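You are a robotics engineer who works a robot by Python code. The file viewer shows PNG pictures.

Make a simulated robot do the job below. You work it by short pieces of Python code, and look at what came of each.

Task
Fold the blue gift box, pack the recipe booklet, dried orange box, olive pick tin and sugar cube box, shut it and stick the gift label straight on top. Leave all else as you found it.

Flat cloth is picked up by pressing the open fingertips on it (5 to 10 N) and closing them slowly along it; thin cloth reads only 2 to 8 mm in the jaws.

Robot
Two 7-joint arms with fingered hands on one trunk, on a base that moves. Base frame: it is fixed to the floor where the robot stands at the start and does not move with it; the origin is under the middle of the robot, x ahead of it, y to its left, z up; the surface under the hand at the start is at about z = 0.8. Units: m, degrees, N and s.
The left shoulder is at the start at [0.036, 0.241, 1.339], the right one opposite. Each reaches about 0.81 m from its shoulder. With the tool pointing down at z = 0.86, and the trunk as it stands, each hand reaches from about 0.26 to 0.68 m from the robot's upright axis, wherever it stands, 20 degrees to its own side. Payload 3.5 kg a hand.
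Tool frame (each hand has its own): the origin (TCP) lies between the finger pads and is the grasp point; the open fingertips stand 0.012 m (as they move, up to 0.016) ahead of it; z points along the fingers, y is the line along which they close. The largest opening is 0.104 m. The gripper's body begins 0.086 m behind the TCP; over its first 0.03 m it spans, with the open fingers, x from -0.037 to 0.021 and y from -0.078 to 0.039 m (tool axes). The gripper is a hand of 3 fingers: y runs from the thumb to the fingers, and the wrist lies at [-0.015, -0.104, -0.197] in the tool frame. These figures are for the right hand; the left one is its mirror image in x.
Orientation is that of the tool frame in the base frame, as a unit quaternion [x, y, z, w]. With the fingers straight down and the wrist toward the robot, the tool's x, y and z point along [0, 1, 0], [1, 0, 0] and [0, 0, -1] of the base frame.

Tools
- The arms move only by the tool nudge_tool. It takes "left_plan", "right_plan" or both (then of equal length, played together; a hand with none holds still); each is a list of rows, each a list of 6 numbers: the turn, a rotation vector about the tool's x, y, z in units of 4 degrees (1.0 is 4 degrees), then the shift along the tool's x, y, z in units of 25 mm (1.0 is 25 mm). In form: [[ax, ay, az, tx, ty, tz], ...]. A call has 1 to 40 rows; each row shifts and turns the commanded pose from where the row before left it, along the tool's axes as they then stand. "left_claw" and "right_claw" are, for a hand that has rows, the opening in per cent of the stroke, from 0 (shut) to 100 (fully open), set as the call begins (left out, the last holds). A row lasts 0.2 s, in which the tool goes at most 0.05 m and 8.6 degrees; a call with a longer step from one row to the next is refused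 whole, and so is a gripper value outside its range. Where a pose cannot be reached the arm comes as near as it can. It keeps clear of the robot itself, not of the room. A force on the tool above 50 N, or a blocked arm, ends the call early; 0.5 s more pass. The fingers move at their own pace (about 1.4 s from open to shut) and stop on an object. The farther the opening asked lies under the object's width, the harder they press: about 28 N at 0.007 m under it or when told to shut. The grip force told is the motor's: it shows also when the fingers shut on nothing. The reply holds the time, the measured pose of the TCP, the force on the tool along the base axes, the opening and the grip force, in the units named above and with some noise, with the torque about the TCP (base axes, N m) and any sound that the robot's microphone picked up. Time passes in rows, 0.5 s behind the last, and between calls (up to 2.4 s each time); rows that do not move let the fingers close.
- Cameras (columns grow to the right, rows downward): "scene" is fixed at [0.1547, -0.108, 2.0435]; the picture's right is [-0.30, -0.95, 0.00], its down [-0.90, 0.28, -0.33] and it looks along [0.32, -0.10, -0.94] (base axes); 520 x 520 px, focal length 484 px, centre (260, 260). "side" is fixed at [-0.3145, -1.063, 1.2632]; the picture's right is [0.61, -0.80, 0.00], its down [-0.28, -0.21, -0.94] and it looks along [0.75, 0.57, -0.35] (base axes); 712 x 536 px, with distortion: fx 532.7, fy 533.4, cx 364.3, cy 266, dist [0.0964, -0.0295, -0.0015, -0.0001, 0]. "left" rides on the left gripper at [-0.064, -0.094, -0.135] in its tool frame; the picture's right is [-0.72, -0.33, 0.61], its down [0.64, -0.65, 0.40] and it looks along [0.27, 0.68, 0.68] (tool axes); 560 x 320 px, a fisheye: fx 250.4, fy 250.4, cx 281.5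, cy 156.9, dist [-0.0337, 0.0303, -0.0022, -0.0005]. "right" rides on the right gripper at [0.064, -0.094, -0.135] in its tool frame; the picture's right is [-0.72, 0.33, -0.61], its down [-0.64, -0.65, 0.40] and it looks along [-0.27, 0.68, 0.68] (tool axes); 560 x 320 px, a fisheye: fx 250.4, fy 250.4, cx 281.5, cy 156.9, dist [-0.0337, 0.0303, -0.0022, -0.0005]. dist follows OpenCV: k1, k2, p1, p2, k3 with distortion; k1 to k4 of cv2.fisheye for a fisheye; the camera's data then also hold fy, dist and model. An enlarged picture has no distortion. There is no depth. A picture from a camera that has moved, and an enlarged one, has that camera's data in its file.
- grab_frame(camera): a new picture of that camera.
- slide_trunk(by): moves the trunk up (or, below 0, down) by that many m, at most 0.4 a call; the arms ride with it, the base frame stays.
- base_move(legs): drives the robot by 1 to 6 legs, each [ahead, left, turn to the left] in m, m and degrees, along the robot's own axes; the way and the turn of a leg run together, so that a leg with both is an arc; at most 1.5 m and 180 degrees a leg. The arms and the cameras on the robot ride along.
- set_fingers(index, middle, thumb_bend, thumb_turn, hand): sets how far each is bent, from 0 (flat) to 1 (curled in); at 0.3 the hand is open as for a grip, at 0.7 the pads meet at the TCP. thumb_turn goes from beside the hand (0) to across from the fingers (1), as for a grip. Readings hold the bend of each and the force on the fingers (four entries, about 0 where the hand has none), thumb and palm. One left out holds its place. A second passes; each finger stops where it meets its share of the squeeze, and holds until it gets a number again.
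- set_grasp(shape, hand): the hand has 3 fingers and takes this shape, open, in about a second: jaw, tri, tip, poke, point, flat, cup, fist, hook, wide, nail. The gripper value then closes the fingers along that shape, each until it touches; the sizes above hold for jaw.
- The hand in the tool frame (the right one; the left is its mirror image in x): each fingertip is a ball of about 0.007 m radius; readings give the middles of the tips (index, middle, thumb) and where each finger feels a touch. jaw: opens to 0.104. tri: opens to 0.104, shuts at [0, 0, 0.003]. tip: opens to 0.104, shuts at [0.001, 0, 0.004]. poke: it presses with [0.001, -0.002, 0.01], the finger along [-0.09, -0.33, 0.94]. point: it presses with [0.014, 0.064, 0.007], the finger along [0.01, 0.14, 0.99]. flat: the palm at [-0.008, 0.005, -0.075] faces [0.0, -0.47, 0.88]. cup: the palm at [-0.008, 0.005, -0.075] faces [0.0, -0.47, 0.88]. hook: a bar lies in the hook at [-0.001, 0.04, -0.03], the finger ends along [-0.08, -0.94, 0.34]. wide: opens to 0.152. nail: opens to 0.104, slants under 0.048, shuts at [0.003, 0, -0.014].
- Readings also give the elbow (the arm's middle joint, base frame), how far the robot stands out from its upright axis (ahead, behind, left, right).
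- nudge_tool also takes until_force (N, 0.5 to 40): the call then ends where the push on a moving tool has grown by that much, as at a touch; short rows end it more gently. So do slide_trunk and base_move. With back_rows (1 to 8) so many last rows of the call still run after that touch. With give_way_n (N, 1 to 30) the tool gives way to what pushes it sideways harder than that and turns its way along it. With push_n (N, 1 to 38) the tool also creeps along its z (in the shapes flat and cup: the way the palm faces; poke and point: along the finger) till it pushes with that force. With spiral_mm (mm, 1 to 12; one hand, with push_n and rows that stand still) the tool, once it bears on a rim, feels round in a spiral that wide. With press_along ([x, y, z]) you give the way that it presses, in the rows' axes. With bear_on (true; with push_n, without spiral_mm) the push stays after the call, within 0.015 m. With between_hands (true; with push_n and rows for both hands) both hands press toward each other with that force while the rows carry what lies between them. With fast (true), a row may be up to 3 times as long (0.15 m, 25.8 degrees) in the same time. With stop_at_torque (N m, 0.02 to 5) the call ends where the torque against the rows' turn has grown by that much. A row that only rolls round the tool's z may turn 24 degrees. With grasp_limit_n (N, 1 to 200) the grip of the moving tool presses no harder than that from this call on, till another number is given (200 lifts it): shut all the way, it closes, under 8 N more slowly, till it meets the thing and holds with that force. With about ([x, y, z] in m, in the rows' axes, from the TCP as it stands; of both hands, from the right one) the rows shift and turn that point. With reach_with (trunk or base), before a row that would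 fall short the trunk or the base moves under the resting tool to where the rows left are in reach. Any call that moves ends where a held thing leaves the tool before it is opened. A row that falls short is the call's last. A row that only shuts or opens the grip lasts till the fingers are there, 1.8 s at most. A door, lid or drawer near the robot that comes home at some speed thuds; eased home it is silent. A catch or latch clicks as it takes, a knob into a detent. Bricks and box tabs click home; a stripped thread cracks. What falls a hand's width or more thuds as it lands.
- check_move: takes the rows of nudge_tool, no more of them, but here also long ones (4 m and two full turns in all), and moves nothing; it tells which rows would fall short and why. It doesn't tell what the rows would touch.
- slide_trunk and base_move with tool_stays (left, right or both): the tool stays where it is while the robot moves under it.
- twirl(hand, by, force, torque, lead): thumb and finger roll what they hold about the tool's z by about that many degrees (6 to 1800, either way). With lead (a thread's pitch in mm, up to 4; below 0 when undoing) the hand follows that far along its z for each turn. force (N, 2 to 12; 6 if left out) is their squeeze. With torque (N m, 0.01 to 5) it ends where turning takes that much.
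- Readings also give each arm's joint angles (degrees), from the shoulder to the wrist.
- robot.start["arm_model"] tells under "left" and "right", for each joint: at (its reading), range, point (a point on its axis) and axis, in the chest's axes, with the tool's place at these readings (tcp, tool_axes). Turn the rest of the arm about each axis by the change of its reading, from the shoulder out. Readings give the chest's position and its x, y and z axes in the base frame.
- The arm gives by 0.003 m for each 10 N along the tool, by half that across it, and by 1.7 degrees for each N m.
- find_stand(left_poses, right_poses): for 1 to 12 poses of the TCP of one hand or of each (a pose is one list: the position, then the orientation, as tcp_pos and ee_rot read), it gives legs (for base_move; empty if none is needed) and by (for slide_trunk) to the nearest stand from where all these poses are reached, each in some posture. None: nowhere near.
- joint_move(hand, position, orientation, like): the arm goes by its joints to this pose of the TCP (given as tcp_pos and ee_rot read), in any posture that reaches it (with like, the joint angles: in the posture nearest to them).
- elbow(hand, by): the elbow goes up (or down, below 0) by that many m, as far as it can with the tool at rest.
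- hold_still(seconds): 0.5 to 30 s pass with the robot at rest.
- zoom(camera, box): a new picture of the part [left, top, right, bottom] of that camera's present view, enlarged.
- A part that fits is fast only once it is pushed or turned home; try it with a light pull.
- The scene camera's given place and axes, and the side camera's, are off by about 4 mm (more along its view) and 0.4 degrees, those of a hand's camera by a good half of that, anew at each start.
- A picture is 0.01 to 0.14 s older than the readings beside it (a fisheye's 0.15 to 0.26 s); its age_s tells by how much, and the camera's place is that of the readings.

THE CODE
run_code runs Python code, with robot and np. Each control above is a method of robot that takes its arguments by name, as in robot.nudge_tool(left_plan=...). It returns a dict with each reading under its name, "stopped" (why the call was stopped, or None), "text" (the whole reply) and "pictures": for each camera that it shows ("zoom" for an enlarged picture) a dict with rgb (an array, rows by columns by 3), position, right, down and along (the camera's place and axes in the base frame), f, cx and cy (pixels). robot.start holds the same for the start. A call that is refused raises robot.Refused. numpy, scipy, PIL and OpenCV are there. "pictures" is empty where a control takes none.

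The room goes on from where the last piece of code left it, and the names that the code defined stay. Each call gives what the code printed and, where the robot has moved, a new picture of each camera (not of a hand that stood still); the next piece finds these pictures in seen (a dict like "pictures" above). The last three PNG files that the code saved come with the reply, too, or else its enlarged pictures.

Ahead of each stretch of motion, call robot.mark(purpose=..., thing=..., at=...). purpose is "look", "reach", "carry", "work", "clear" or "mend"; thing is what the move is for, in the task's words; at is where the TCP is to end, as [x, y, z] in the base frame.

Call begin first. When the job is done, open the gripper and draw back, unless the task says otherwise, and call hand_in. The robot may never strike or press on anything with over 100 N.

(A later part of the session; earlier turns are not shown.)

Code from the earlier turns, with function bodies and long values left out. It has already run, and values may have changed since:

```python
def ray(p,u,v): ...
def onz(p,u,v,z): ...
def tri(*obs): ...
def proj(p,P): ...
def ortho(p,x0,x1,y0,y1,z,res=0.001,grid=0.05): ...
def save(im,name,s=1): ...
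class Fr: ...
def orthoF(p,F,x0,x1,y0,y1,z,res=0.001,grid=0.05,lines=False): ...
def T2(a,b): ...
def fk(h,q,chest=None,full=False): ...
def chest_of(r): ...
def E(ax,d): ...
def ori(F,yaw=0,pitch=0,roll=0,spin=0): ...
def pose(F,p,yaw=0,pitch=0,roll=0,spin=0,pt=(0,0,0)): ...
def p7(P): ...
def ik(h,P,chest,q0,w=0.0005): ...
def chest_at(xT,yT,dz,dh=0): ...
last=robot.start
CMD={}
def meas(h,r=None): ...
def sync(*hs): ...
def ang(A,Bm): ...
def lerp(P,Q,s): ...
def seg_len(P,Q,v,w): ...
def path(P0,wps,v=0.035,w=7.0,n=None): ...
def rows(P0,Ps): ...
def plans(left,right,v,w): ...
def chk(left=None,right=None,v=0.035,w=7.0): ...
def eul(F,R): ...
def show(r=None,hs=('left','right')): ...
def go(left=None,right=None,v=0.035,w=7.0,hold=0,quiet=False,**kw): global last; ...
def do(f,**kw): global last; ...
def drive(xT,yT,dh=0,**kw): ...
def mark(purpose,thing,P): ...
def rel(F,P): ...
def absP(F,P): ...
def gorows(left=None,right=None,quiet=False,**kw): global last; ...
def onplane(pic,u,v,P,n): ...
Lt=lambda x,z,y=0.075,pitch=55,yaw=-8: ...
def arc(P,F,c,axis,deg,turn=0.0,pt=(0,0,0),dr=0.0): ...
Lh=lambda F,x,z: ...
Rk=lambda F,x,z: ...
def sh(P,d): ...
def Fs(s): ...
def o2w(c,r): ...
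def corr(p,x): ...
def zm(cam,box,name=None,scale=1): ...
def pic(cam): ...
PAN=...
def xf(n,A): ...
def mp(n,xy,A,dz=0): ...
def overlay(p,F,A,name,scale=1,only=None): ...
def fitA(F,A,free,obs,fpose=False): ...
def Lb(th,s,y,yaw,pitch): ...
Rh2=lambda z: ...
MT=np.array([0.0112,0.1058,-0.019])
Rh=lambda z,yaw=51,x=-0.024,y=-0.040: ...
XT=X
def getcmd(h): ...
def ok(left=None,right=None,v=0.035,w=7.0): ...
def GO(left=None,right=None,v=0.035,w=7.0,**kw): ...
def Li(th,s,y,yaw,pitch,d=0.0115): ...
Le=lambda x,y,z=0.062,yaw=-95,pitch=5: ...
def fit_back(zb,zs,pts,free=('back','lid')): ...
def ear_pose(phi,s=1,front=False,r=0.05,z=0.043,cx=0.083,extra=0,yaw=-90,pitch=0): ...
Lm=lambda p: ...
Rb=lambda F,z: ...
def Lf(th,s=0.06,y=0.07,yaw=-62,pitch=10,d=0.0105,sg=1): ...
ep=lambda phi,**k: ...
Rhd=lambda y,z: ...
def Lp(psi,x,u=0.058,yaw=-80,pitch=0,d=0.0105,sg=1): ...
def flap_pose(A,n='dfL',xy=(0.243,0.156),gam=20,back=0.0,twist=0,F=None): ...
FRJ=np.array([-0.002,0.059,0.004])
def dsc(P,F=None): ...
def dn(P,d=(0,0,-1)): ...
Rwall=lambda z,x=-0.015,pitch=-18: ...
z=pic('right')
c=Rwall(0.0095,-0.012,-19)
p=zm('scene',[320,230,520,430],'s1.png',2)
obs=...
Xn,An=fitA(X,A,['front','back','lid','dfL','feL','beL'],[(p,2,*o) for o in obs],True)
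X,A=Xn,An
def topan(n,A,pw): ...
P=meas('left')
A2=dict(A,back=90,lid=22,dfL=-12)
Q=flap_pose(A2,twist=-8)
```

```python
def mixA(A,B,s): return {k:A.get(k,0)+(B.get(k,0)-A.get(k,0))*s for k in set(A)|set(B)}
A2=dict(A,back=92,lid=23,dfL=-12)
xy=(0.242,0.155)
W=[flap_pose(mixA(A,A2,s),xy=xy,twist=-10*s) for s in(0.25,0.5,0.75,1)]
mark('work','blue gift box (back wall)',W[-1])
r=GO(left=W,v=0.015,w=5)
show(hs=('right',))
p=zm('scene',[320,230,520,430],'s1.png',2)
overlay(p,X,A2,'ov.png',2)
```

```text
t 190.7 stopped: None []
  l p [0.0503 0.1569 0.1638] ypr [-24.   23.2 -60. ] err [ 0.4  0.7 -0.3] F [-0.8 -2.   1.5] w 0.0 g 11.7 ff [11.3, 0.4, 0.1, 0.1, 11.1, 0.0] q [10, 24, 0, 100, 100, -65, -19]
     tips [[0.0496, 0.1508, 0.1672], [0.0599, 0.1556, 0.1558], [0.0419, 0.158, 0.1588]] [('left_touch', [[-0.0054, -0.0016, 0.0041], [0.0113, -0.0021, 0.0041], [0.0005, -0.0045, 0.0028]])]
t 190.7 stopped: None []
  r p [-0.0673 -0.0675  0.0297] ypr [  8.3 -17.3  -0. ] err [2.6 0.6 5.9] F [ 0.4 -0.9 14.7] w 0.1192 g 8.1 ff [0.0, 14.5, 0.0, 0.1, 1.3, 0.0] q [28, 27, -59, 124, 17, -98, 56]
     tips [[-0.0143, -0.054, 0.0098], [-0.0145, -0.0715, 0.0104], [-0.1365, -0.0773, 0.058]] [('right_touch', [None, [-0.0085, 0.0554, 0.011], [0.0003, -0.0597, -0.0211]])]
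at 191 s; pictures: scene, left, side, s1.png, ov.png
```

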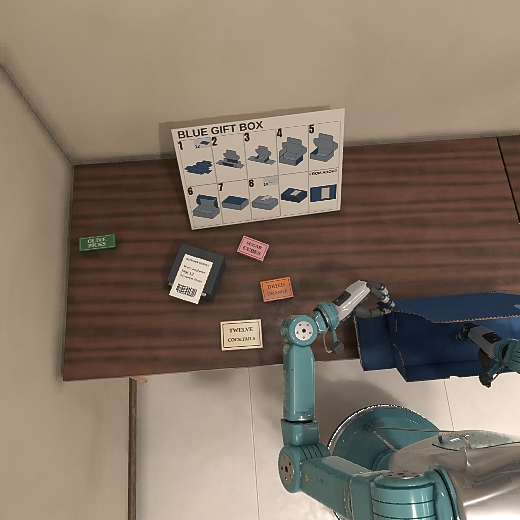

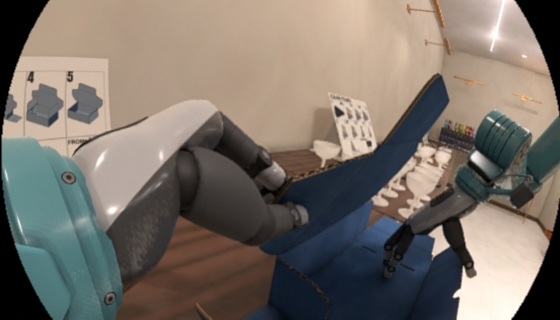

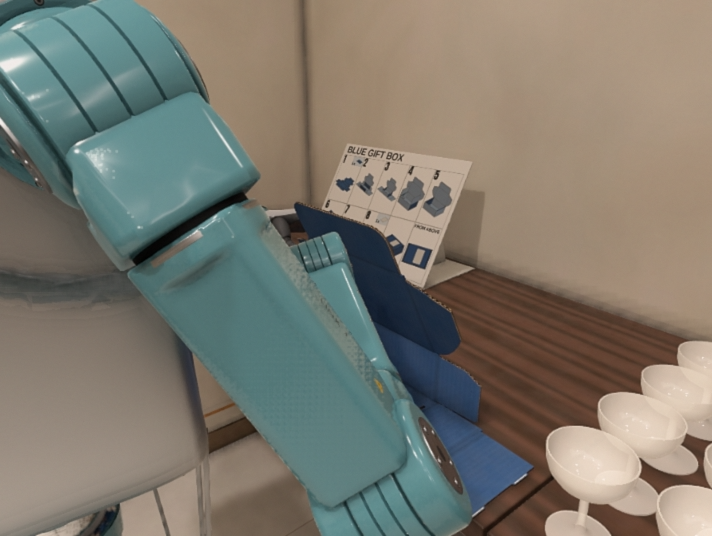

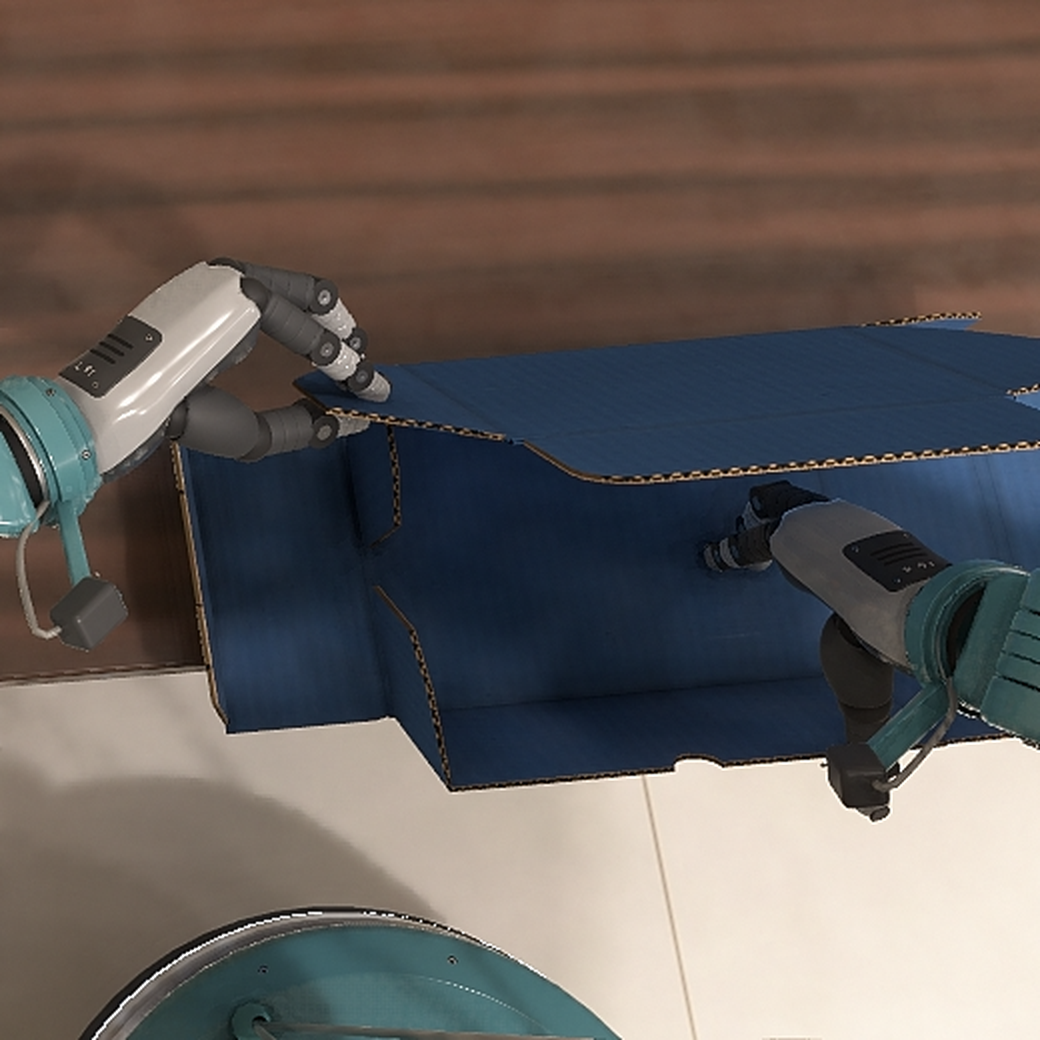

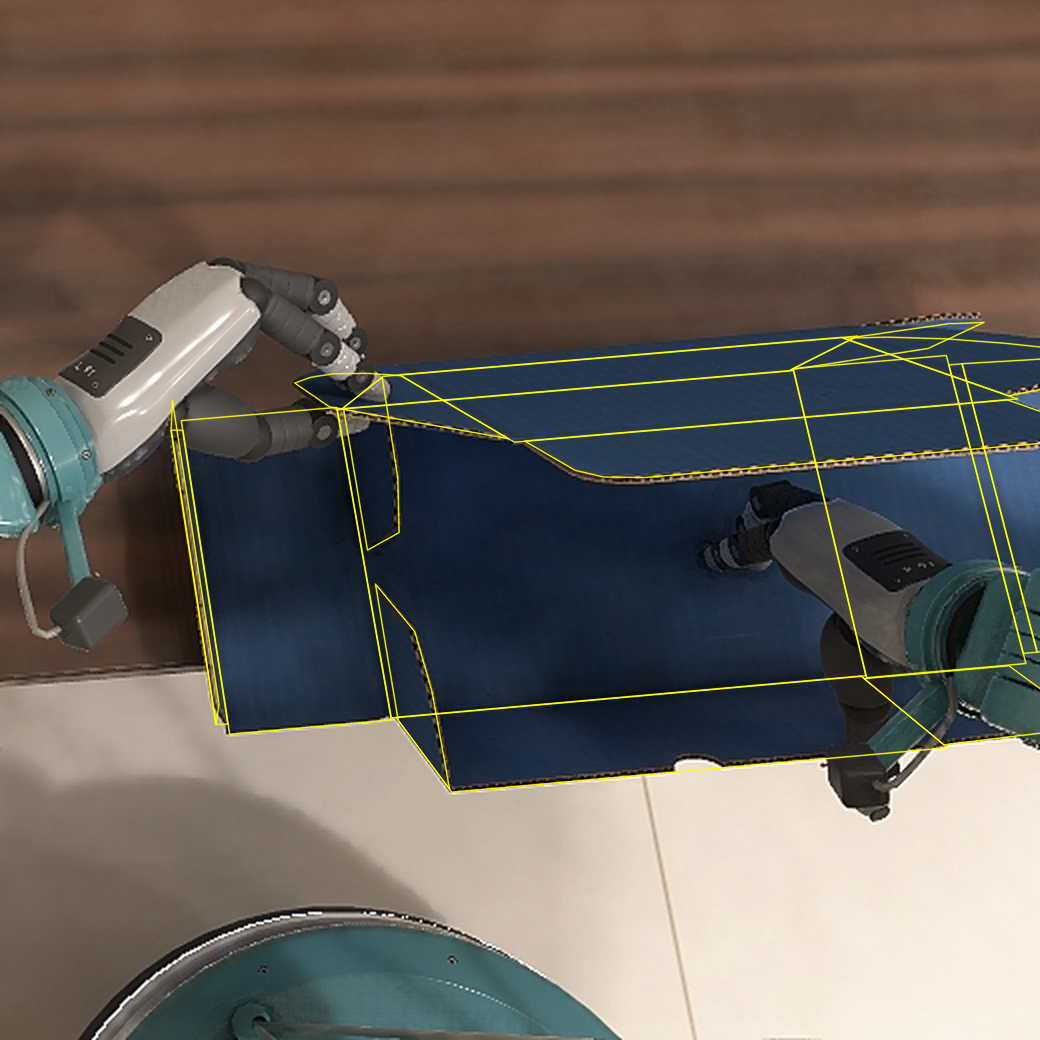

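```python
TL=np.array([0,-0.008,0.003])
def Lo(al,x,u=0.066,yaw=-85,pitch=45,d=0.0105,sg=1,pt=None):
    t=np.radians(al)
    return pose(X,[x,sg*(0.119+u*np.cos(t)+d*np.sin(t)),0.002+u*np.sin(t)-d*np.cos(t)],sg*yaw,pitch,pt=TL if pt is None else pt)
c=CMD['left']
W1=[((c[0]-c[1][:,2]*0.05,c[1]),0.02),pose(X,[-0.08,0.23,0.15],-55,15)]
W2=[pose(X,[-0.15,0.085,0.075],-62,10,pt=MT),Lf(55,d=0.02),Lf(70),Lf(90)]
W3=[pose(X,[-0.15,0.22,0.02],-75,30,pt=TL),Lo(0,-0.085,0.135,-82,45,0.014),Lo(0,-0.067,0.115,-82,45,0.014),Lo(0,-0.067,0.068,-82,45,0.014)]
W4=[Lo(12,-0.067,0.068,-82),Lo(25,-0.06,0.066,-84),Lo(45,-0.035,0.06,-88),Lo(68,-0.018,0.052,-90,22),Lo(90,-0.015,0.045,-90,0)]
print(ok(left=W1+W2)); 
sv=CMD['left']
r=robot.check_move(left_plan=rows(CMD['left'],path(CMD['left'],W1+W2+W3+W4,0.09,20)))
print(r['text'][:900])
q=last['left_joint angles']
for P in [W1[-1]]+W2+W3+W4:
    q,e,ea,pts=ik('left',P,chest_of(last),q);print(q.round(),round(e,4),round(ea,1),[X.l(np.array(t)).round(2).tolist() for t in pts[3:6:2]])
```

```text
CHECK left hand would fall short: row 12, 13, 14, 15, 16 (row 12: joint 4 at its end (1 is at the shoulder); short by 0.034 m and 2.0 degrees; another posture of the arm reaches the last pose; with reach_with the robot looks for a place from which the rows are in reach)
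left fingertips at the last pose, as now bent (base frame): [[0.118, -0.437, 0.82], [0.135, -0.435, 0.821], [0.121, -0.423, 0.819]]
False
left hand would fall short: row 6, 7, 8 (row 6: joint 4 at its end (1 is at the shoulder); short by 0.01 m and 2.0 degrees; another posture of the arm reaches the last pose; with reach_with the robot looks for a place from which the rows are in reach)
left fingertips at the last pose, as now bent (base frame): [[0.237, -0.494, 0.845], [0.253, -0.5, 0.846], [0.246, -0.483, 0.846]]
[-17.  29.  18. 144.  69. -77. -33.] 0.0017 0.5 [[-0.4, 0.42, 0.19], [-0.15, 0.37, 0.31]]
[-46.  20.  -0. 144.  49. -59. -54.] 0.0 0.0 [[-0.53, 0.38, 0.24], [-0.26, 0.3, 0.21]]
[-39.  18.  -5. 135.  46. -58. -56.] 0.0 0.0 [[-0.5, 0.36, 0.21], [-0.24, 0.28, 0.18]]
[-34.  18.  -5. 137.  46. -62. -52.] 0.0 0.0 [[-0.49, 0.36, 0.2], [-0.22, 0.28, 0.19]]
[-30.  18.  -5. 136.  46. -66. -50.] 0.0 0.0 [[-0.47, 0.36, 0.19], [-0.2, 0.28, 0.2]]
[-29.  19.  15. 117.  91. -77. -89.] 0.0 0.0 [[-0.46, 0.38, 0.19], [-0.18, 0.4, 0.15]]
[  -6.   21.   14.   80.  104.  -95. -106.] 0.0 0.0 [[-0.35, 0.38, 0.16], [-0.1, 0.46, 0.06]]
[  -3.   20.   11.   80.  102.  -93. -105.] 0.0 0.0 [[-0.34, 0.37, 0.15], [-0.08, 0.44, 0.06]]
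[  -4.   15.    8.   85.   99.  -88. -102.] 0.0 0.0 [[-0.34, 0.35, 0.15], [-0.08, 0.4, 0.06]]
[ -5.  16.   9.  89.  99. -88. -99.] 0.0 0.0 [[-0.35, 0.35, 0.15], [-0.08, 0.4, 0.08]]
[ -3.  16.   8.  91. 100. -89. -96.] 0.0 0.0 [[-0.34, 0.36, 0.15], [-0.07, 0.39, 0.09]]
[  4.  17.   5.  88.  99. -91. -92.] 0.0 0.0 [[-0.3, 0.35, 0.15], [-0.03, 0.38, 0.11]]
[  9.  18.  -5. 103.  76. -89. -72.] 0.0 0.0 [[-0.28, 0.35, 0.15], [-0.0, 0.31, 0.2]]
[ 17.  15. -19. 110.  52. -96. -55.] 0.0 0.0 [[-0.24, 0.33, 0.15], [0.0, 0.23, 0.25]]
at 191 s; pictures: scene, side
```

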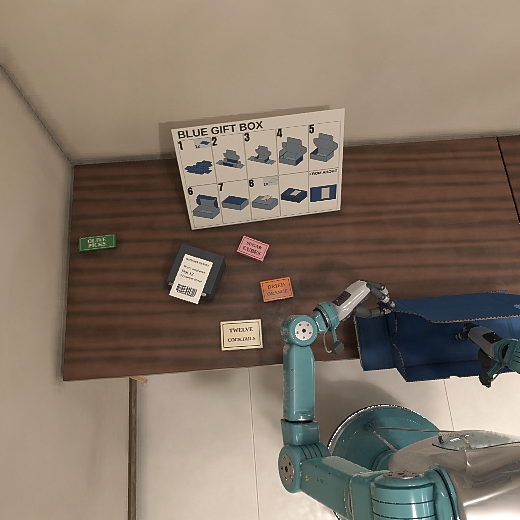

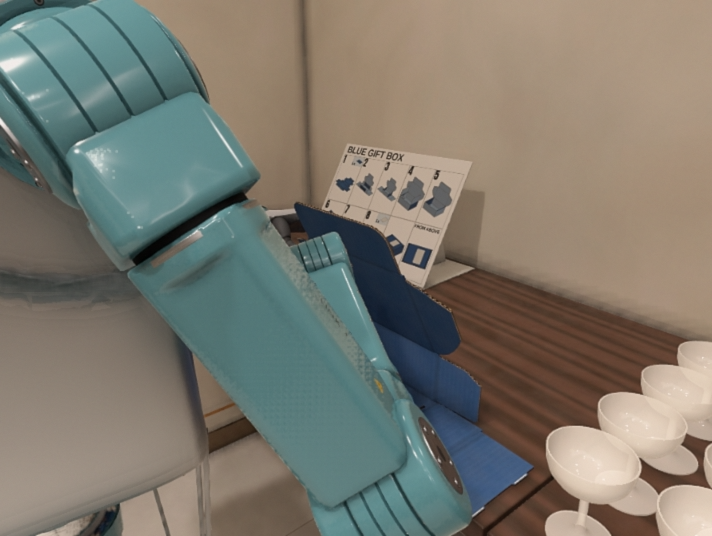

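```python
c=CMD['left']
kw=dict(yaw=-70,pitch=22)
W1=[((c[0]-c[1][:,2]*0.05,c[1]),0.02),pose(X,[-0.07,0.27,0.135],-62,25)]
W2=[pose(X,[-0.15,0.12,0.085],-70,25,pt=MT),Lf(55,d=0.02,**kw),(Lf(72,**kw),0.02),(Lf(91,**kw),0.02)]
assert ok(left=W1+W2)
mark('reach','blue gift box (front wall)',W2[1])
gorows(left=[c],left_claw=55)
GO(left=W1)
do(robot.set_fingers,index=0,middle=0,thumb_bend=0.7,hand='left');show(hs=('left',))
p=zm('scene',[320,230,520,430],'s1.png',2)
print(last['left_fingertips'])
```

```text
t 192.4 stopped: None []
  l p [0.0503 0.1571 0.1631] ypr [-24.1  23.1 -60. ] err [ 0.3  0.9 -1. ] F [ 0.3 -0.5 -0.1] w 0.0559 g 0.0 ff [0.0, 0.0, 0.0, 0.0, 0.1, 0.1] q [10, 24, 0, 99, 100, -66, -19]
     tips [[0.0756, 0.1385, 0.1803], [0.0847, 0.1438, 0.1657], [0.0194, 0.1682, 0.1478]] []
t 195.1 stopped: None []
  l p [-0.0714  0.2701  0.1328] ypr [-62.2  24.9   0.1] err [-1.4  0.1 -2.2] F [-0.6  1.1  0.4] w 0.0563 g 0.0 ff [0.0, 0.0, 0.0, 0.0, 0.0, 0.1] q [-23, 33, 25, 129, 92, -70, -58]
     tips [[-0.0616, 0.2375, 0.144], [-0.0456, 0.2458, 0.1435], [-0.0863, 0.2979, 0.115]] []
t 196.4 stopped: None []
  l p [-0.0712  0.2702  0.1332] ypr [-61.9  24.9   0. ] err [-1.2  0.2 -1.8] F [ 0.1  0.9 -0.7] w 0.0562 g 0.1 ff [0.0, 0.0, 0.2, 0.0, 0.1, 0.0] q [-23, 33, 25, 129, 93, -70, -58]
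     tips [[-0.0522, 0.2155, 0.1611], [-0.0337, 0.2206, 0.1587], [-0.0771, 0.2737, 0.1276]] []
[[-0.009, 0.0636, -0.0012], [0.0097, 0.0664, 0.0028], [-0.0036, -0.0078, 0.0026]]
at 196 s; pictures: scene, left, side, s1.png
```

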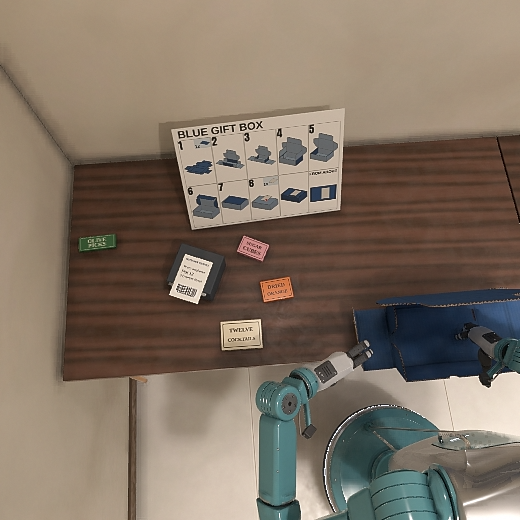

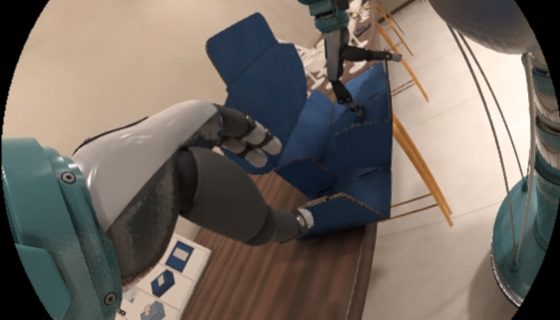

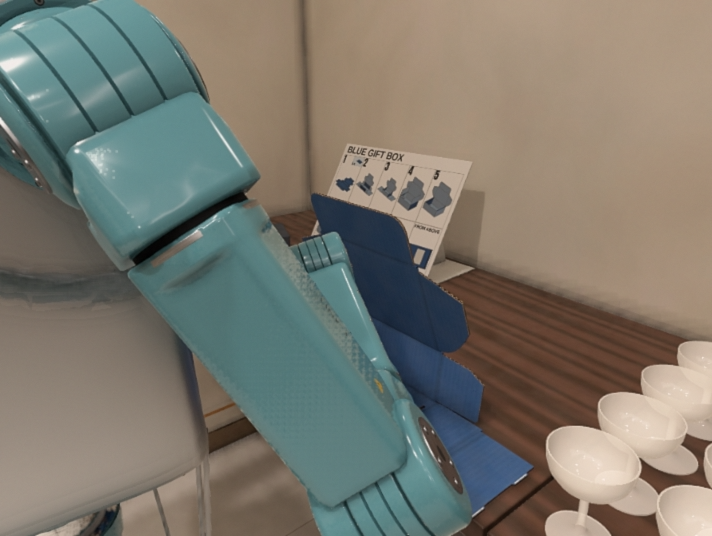

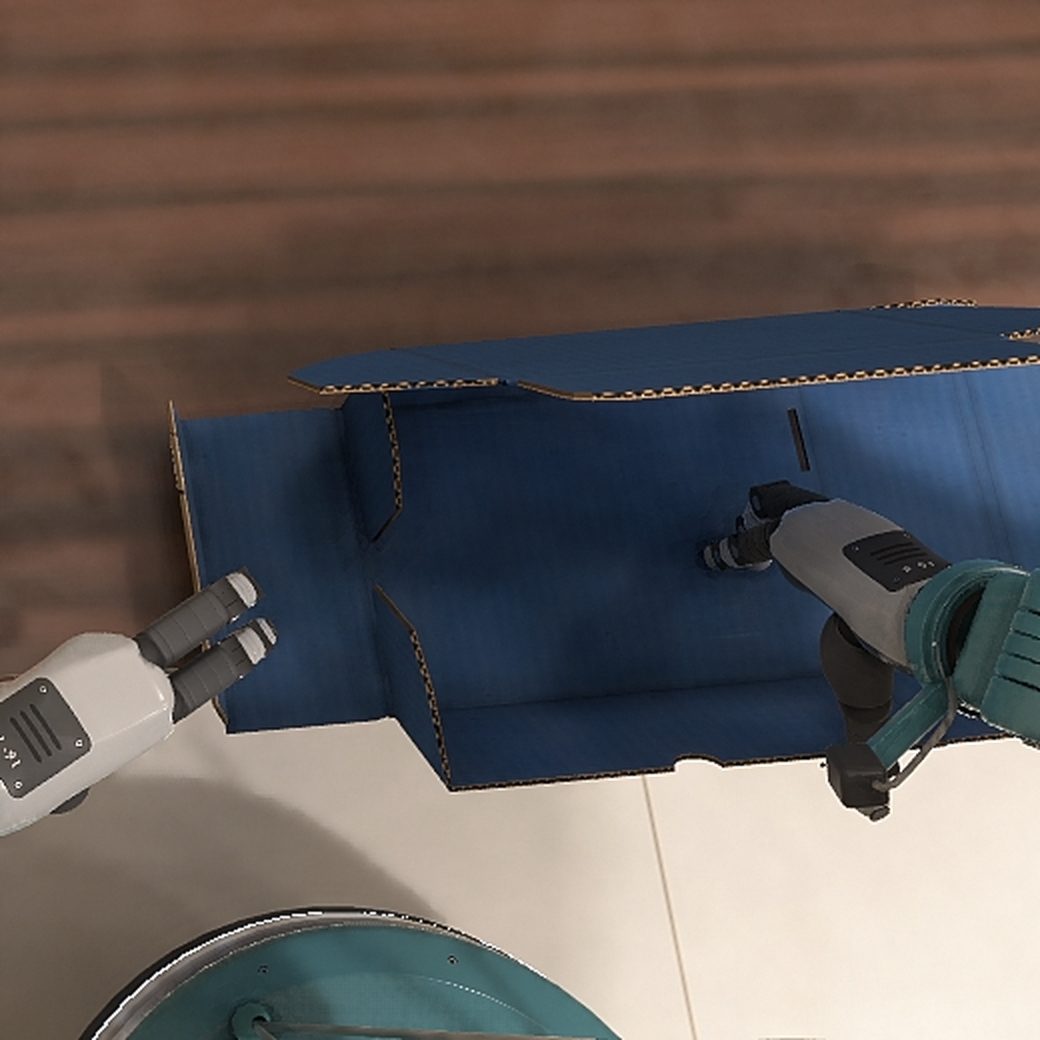

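```python
obs=[('lid',(0.309,0.1085),(502,381)),('dfL',(0.2775,0.179),(322,388)),('dfL',(0.223,0.179),(290,377)),('beL',(0.081,0.1895),(373,541)),('beL',(0.139,0.1895),(396,511)),('tuck',(0.384,0.084),(590,397)),('beR',(0.139,-0.1895),(976,302))]
_,A=fitA(X,dict(A,back=82),['back','lid','dfL','beL','beR'],[(p,2,*o) for o in obs])
for xy in PAN['dfL'][3]: print(xy,mp('dfL',xy,A).round(3))
mark('work','blue gift box (front wall)',W2[-1][0])
GO(left=W2)
do(robot.set_fingers,thumb_bend=0.6,hand='right');show()
print(last['left_fingertips'],last['right_fingertips'],last['right_bend'])
p=zm('scene',[320,230,520,430],'s1.png',2)
```

```text
{'back': np.float64(82.2), 'lid': np.float64(27.9), 'dfL': np.float64(0.9), 'beL': np.float64(89.2), 'beR': np.float64(-4.1)}  res mm [ 1.3  0.9  1.6  1.7  3.2 16.3  0.1]
(0.159, 0.1085) [0.088 0.108 0.082]
(0.165, 0.127) [0.086 0.127 0.088]
(0.18, 0.148) [0.08  0.148 0.102]
(0.2, 0.165) [0.073 0.165 0.12 ]
(0.223, 0.179) [0.065 0.179 0.142]
(0.2775, 0.179) [0.046 0.179 0.193]
(0.302, 0.1085) [0.039 0.108 0.216]
t 199.1 stopped: stopped in row 10 (right hand): the held thing left the tool; the commanded pose is now the measured one []
  l p [-0.1338  0.1519  0.0009] ypr [-70.1  21.8   0. ] err [0. 0. 0.] F [-0.5 -0.  -0.5] w 0.1142 g 0.1 ff [0.0, 0.9, 0.0, 0.0, 0.1, 0.1] q [-27, 16, 2, 122, 70, -66, -75]
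     tips [[-0.1174, 0.0725, 0.06], [-0.093, 0.0735, 0.051], [-0.1455, 0.1731, -0.0165]] [('left_touch', [None, [0.0168, 0.1065, -0.0132], None])]
t 200.4 stopped: None []
  l p [-0.1339  0.1518  0.0011] ypr [-70.1  22.1   0.1] err [ 1.4  0.6 -0.3] F [ 0.2  0.  -0.5] w 0.1133 g 0.1 ff [0.0, 0.0, 0.0, 0.1, 0.0, 0.1] q [-27, 16, 2, 122, 70, -66, -75]
     tips [[-0.1176, 0.0726, 0.0605], [-0.0928, 0.0711, 0.0586], [-0.147, 0.1714, -0.0155]] []
  r p [-0.0679 -0.0677  0.0298] ypr [  8.4 -17.2  -0.1] err [2.3 0.3 5.8] F [-2.9 -2.7 16.2] w 0.056 g 10.8 ff [0.0, 16.4, 0.0, 0.0, 4.5, 0.0] q [28, 27, -59, 124, 17, -98, 56]
     tips [[-0.0148, -0.0541, 0.0099], [-0.0151, -0.0711, 0.0108], [-0.0816, -0.0639, 0.032]] [('right_touch', [None, [-0.0096, 0.057, 0.0106], [0.0053, -0.0072, 0.0008]])]
[[-0.0116, 0.0965, -0.025], [0.0112, 0.1049, -0.0195], [-0.0057, -0.0274, 0.0068]] [[0.0057, 0.0579, 0.0029], [-0.0111, 0.055, 0.0029], [0.0058, -0.0131, 0.0017]] [0.3, 0.33, 0.51, 0.98]
at 200 s; pictures: scene, right, left, side, s1.png
```

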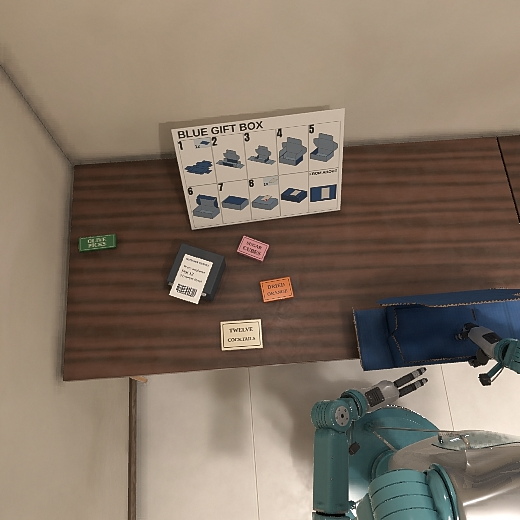

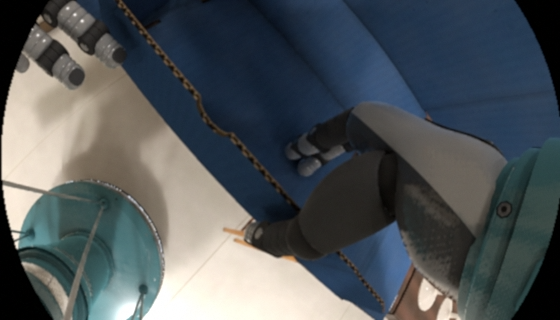

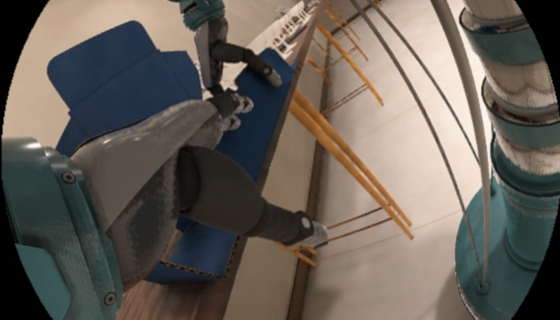

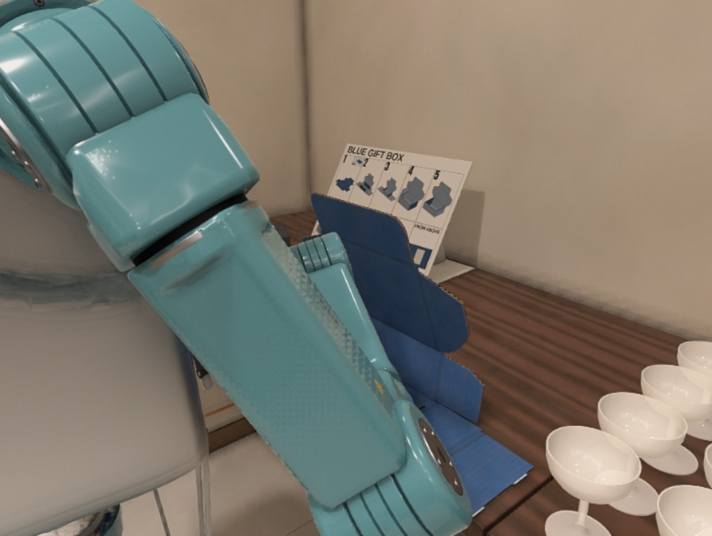

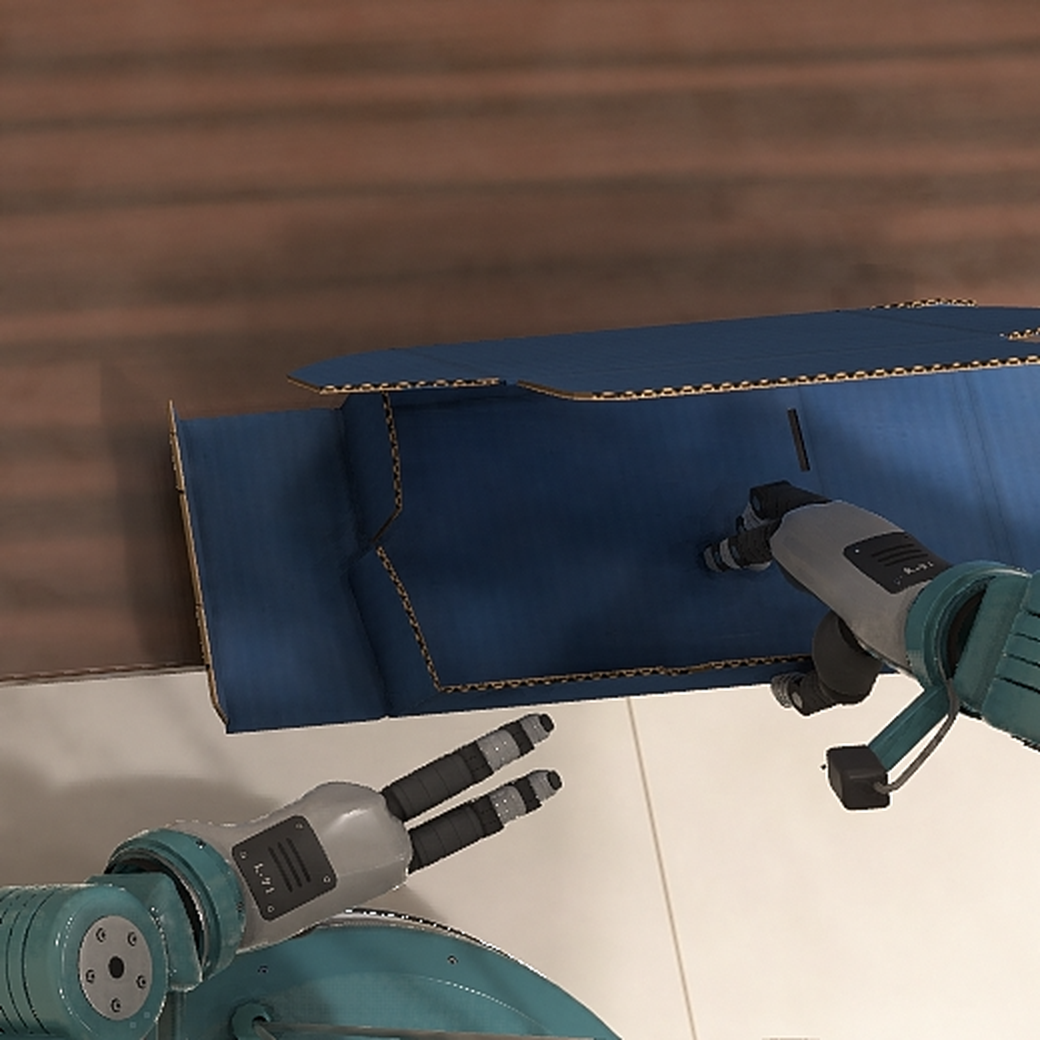

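```python
print(last['left_bend'],last['right_bend'],last['left_shape'])
obs=[('front',(-0.158,0.1165),(438,690)),('feL',(-0.139,0.1895),(378,549))]
_,A=fitA(X,dict(A,front=95),['front','feL'],[(p,2,*o) for o in obs])
overlay(p,X,A,'ov.png',2)
z=pic('left');save(z['rgb'],'l.png',2)
z=pic('right');overlay(z,X,A,'r.png',2,only=['front','base','back'])
```

```text
[0.0, 0.01, 0.32, 1.0] [0.3, 0.33, 0.51, 0.98] fingers
{'front': np.float64(92.0), 'feL': np.float64(81.3)}  res mm [1.1 0.6]
at 200 s; pictures: ov.png, l.png, r.png
```

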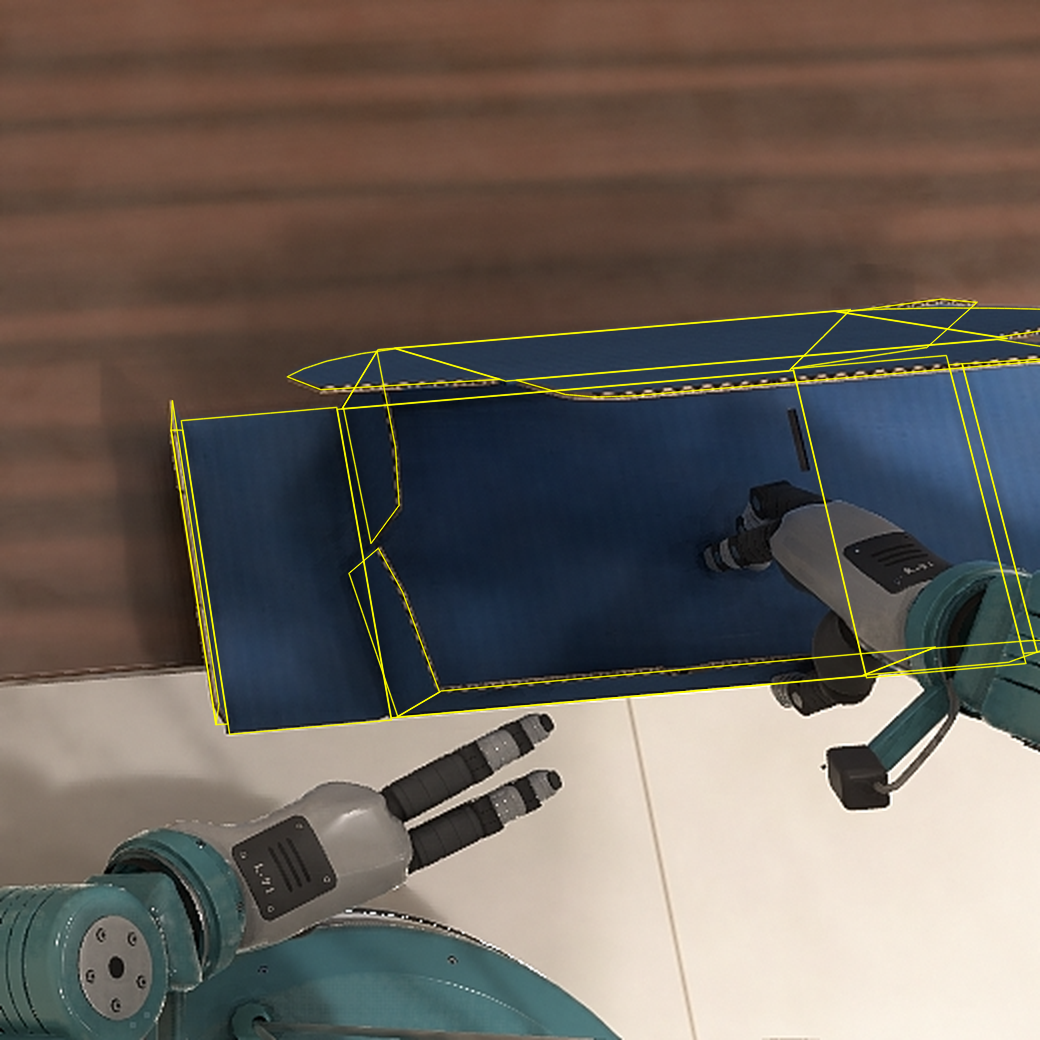

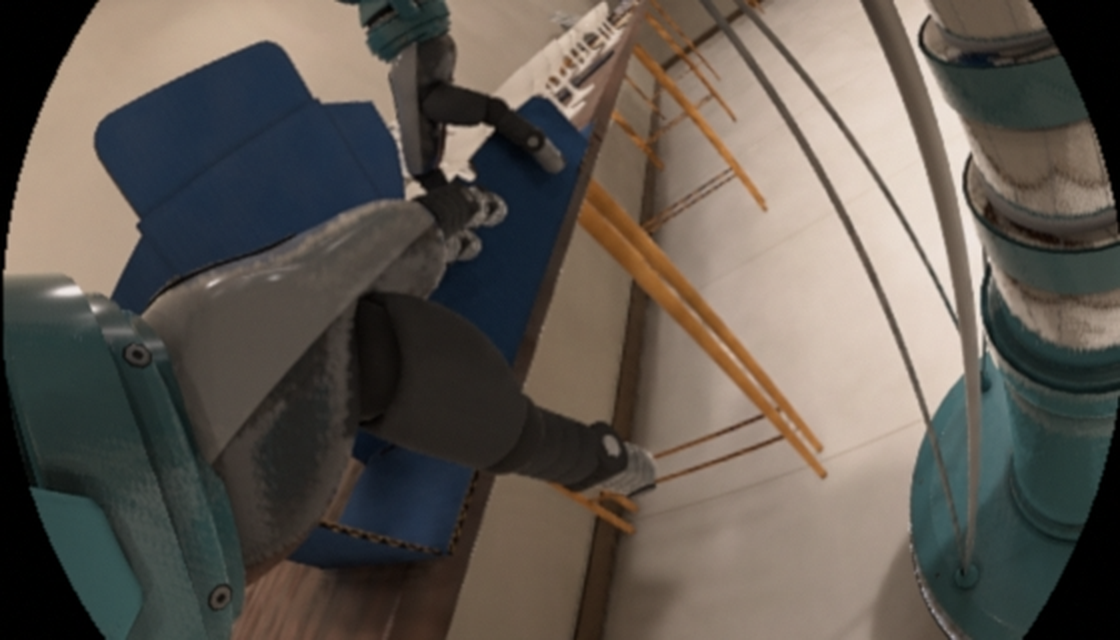

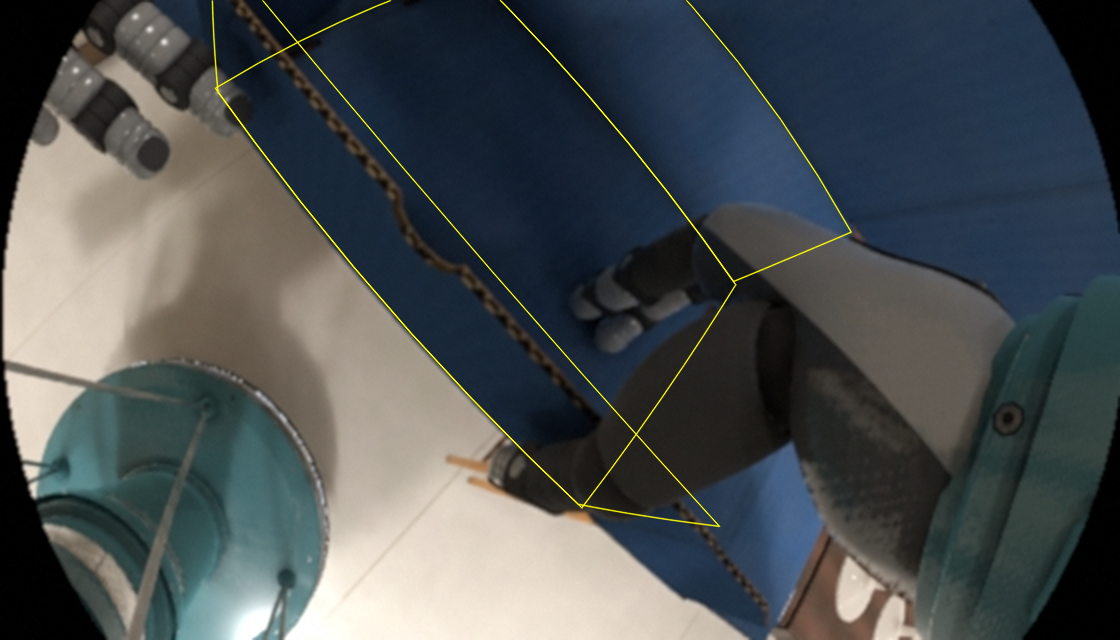

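```python
A['front']=90
W3=[pose(X,[-0.135,0.23,0.0],-76,35,pt=TL),Lo(0,-0.085,0.14,-82,45,0.014),Lo(0,-0.068,0.125,-82,45,0.014)]
mark('reach','blue gift box (left side wall)',W3[-1])
do(robot.set_fingers,thumb_bend=0.7,hand='left');print(last['left_bend'],last['left_fingertips'])
GO(left=W3);print(last['left_bend'],last['left_fingertips'])
show(hs=('right',))
p=zm('scene',[320,230,520,430],'s1.png',2)
z=pic('left');save(z['rgb'],'l.png',2)
```

```text
[0.0, 0.0, 0.32, 1.0] [[-0.0116, 0.0965, -0.025], [0.0116, 0.1053, -0.0187], [-0.0049, -0.0273, 0.0065]]
t 202.9 stopped: None []
  l p [-0.0676  0.2401 -0.0046] ypr [-82.5  45.2   0.5] err [-0.1 -0.4 -0.4] F [-1.4 -0.8  0.6] w 0.1129 g 0.5 ff [0.0, 1.8, 0.1, 0.0, 0.1, 0.1] q [-3, 24, 7, 78, 108, -90, -107]
     tips [[-0.0727, 0.1887, 0.0814], [-0.0503, 0.1813, 0.0846], [-0.0757, 0.2532, -0.0291]] [('left_touch', [None, [0.0174, 0.0812, -0.0446], None])]
[0.0, 0.0, 0.22, 1.0] [[-0.0116, 0.0965, -0.025], [0.0096, 0.106, -0.0198], [-0.0064, -0.0273, 0.0072]]
t 202.9 stopped: None []
  r p [-0.0662 -0.0671  0.0308] ypr [  8.2 -17.   -0.1] err [4.  0.9 6.8] F [ 2.2 -0.1 14.6] w 0.0613 g 7.8 ff [0.0, 14.6, 0.0, 0.1, 0.3, 0.0] q [28, 27, -59, 124, 17, -98, 56]
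     tips [[-0.013, -0.0537, 0.0111], [-0.0119, -0.0717, 0.0115], [-0.084, -0.0639, 0.0365]] [('right_touch', [None, [-0.0091, 0.0586, 0.0106], None])]
at 203 s; pictures: scene, right, left, side, s1.png, l.png
```

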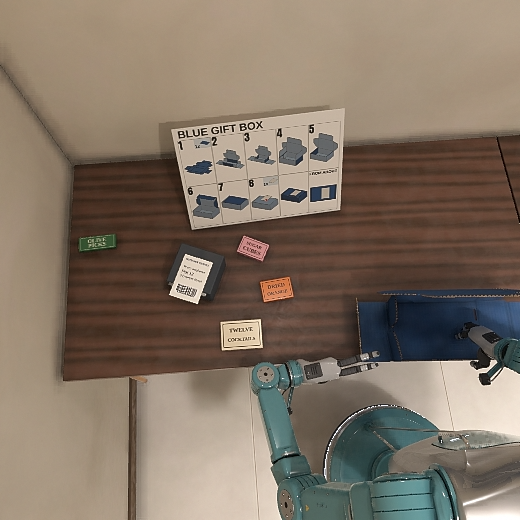

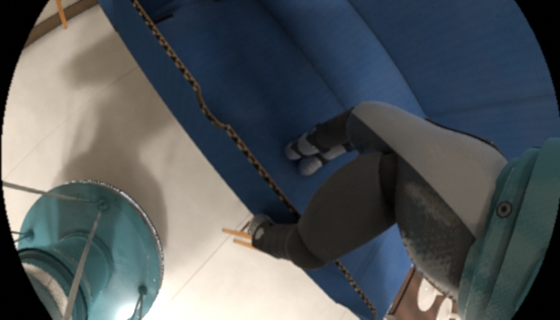

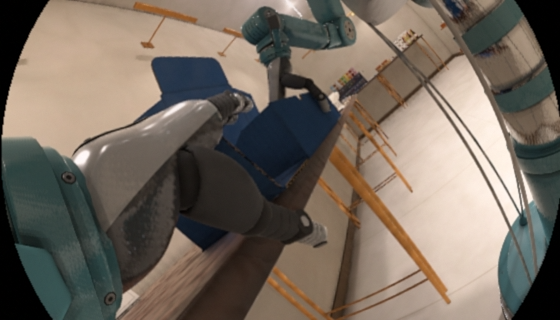

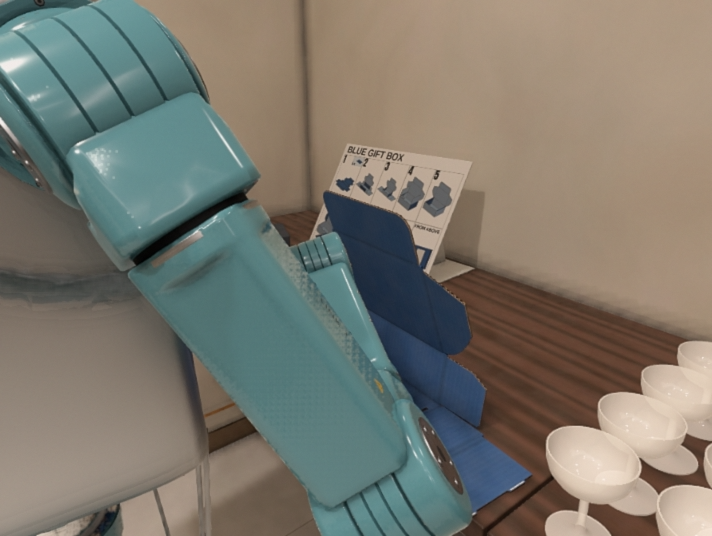

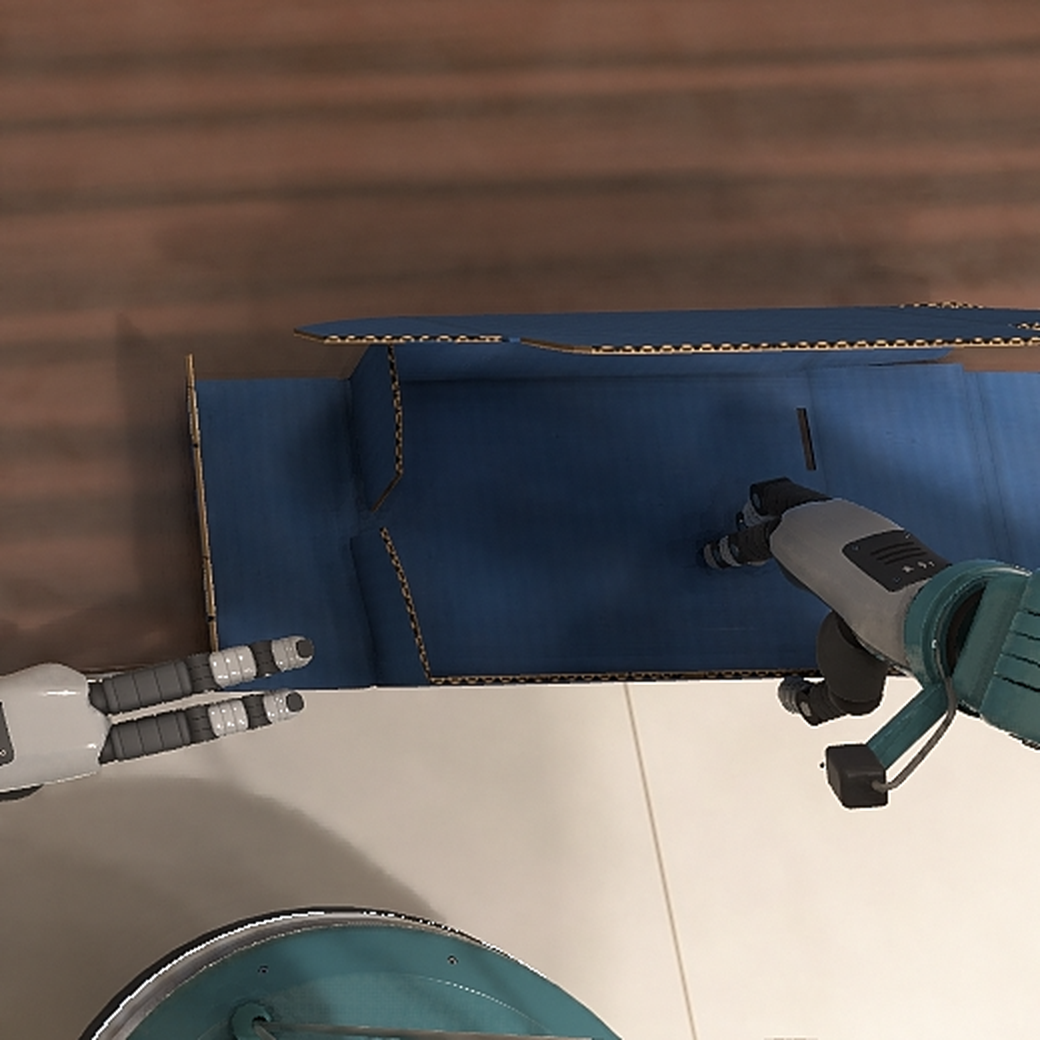

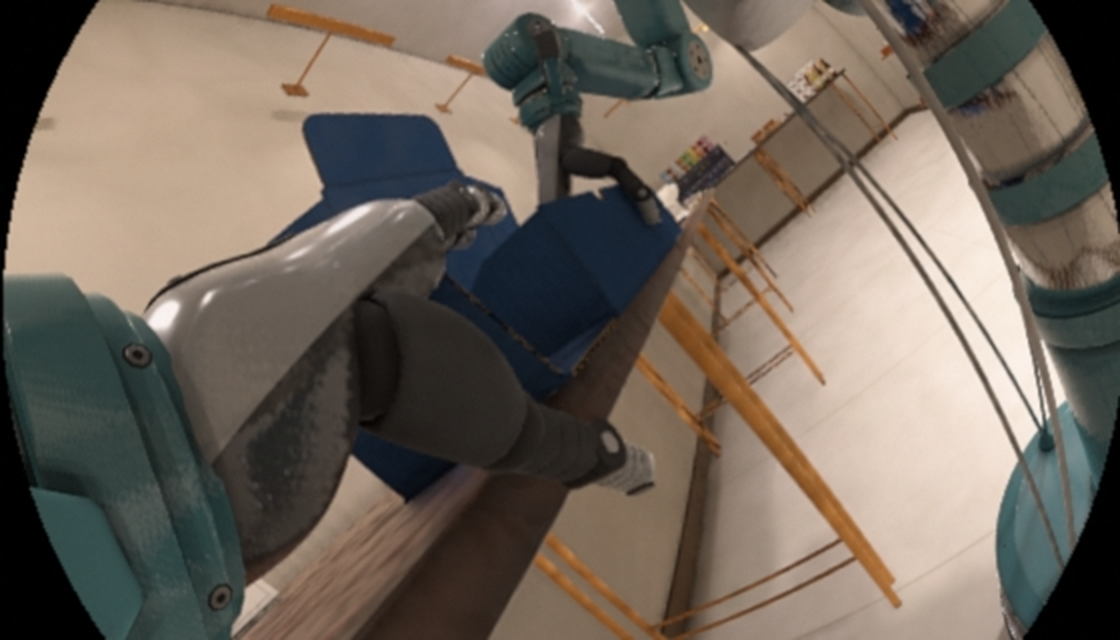

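```python
obs=[('outL',(0.079,0.1995),(198,380)),('base',(0.078,0.119),(349,378)),('base',(-0.078,0.119),(374,686)),('outR',(0.079,-0.1995),(962,364)),('front',(-0.158,0.1165),(430,682)),('feL',(-0.139,0.1895),(383,528)),
('lid',(0.309,0.1085),(503,338)),('dfL',(0.2775,0.179),(326,340)),('dfL',(0.223,0.179),(295,330)),('beL',(0.081,0.1895),(373,511)),('beL',(0.139,0.1895),(399,474)),('inL',(0.072,0.2847),(189,355)),('beR',(0.139,-0.1895),(984,306))]
Xn,An=fitA(X,A,['front','back','lid','dfL','feL','beL','inL'],[(p,2,*o) for o in obs],True)
X,A=Xn,An;FR=X
print(XT.l(Xn.o),Xn.deg-XT.deg)
overlay(p,X,A,'ov.png',2)
show()
print(last['right_bend'],last['right_fingertips'])
print(mp('inL',(0,0.2847),A),mp('inL',(0,0.2065),A))
```

```text
{'front': np.float64(84.1), 'back': np.float64(81.4), 'lid': np.float64(27.8), 'dfL': np.float64(1.1), 'feL': np.float64(81.3), 'beL': np.float64(89.6), 'inL': np.float64(61.6)} [ 7.8 -1.9 -3.7] res mm [4.6 2.  2.5 0.6 0.6 0.3 2.2 0.8 0.8 0.8 1.9 0.3 4. ]
[ 0.00916506 -0.02078451  0.        ] -3.1859792263427646
t 202.9 stopped: None []
  l p [-0.0908  0.2367 -0.0046] ypr [-78.8  45.2   0.5] err [-0.1 -0.4 -0.4] F [-1.4 -0.9  0.6] w 0.1129 g 0.5 ff [0.0, 1.8, 0.1, 0.0, 0.1, 0.1] q [-3, 24, 7, 78, 108, -90, -107]
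     tips [[-0.0926, 0.185, 0.0814], [-0.0698, 0.1791, 0.0846], [-0.0998, 0.2492, -0.0291]] [('left_touch', [None, [0.0174, 0.0812, -0.0446], None])]
  r p [-0.0696 -0.0698  0.0308] ypr [ 11.9 -17.   -0.1] err [3.9 1.1 6.8] F [ 2.2  0.  14.6] w 0.0613 g 7.8 ff [0.0, 14.6, 0.0, 0.1, 0.3, 0.0] q [28, 27, -59, 124, 17, -98, 56]
     tips [[-0.0174, -0.053, 0.0111], [-0.0151, -0.0709, 0.0115], [-0.0876, -0.0678, 0.0365]] [('right_touch', [None, [-0.0091, 0.0586, 0.0106], None])]
[0.3, 0.33, 0.55, 0.98] [[0.0057, 0.0579, 0.0029], [-0.0123, 0.0564, 0.003], [0.0057, -0.0181, -0.0004]]
[0.         0.21531896 0.08221882] [0.         0.20600919 0.00457496]
at 203 s; pictures: ov.png
```

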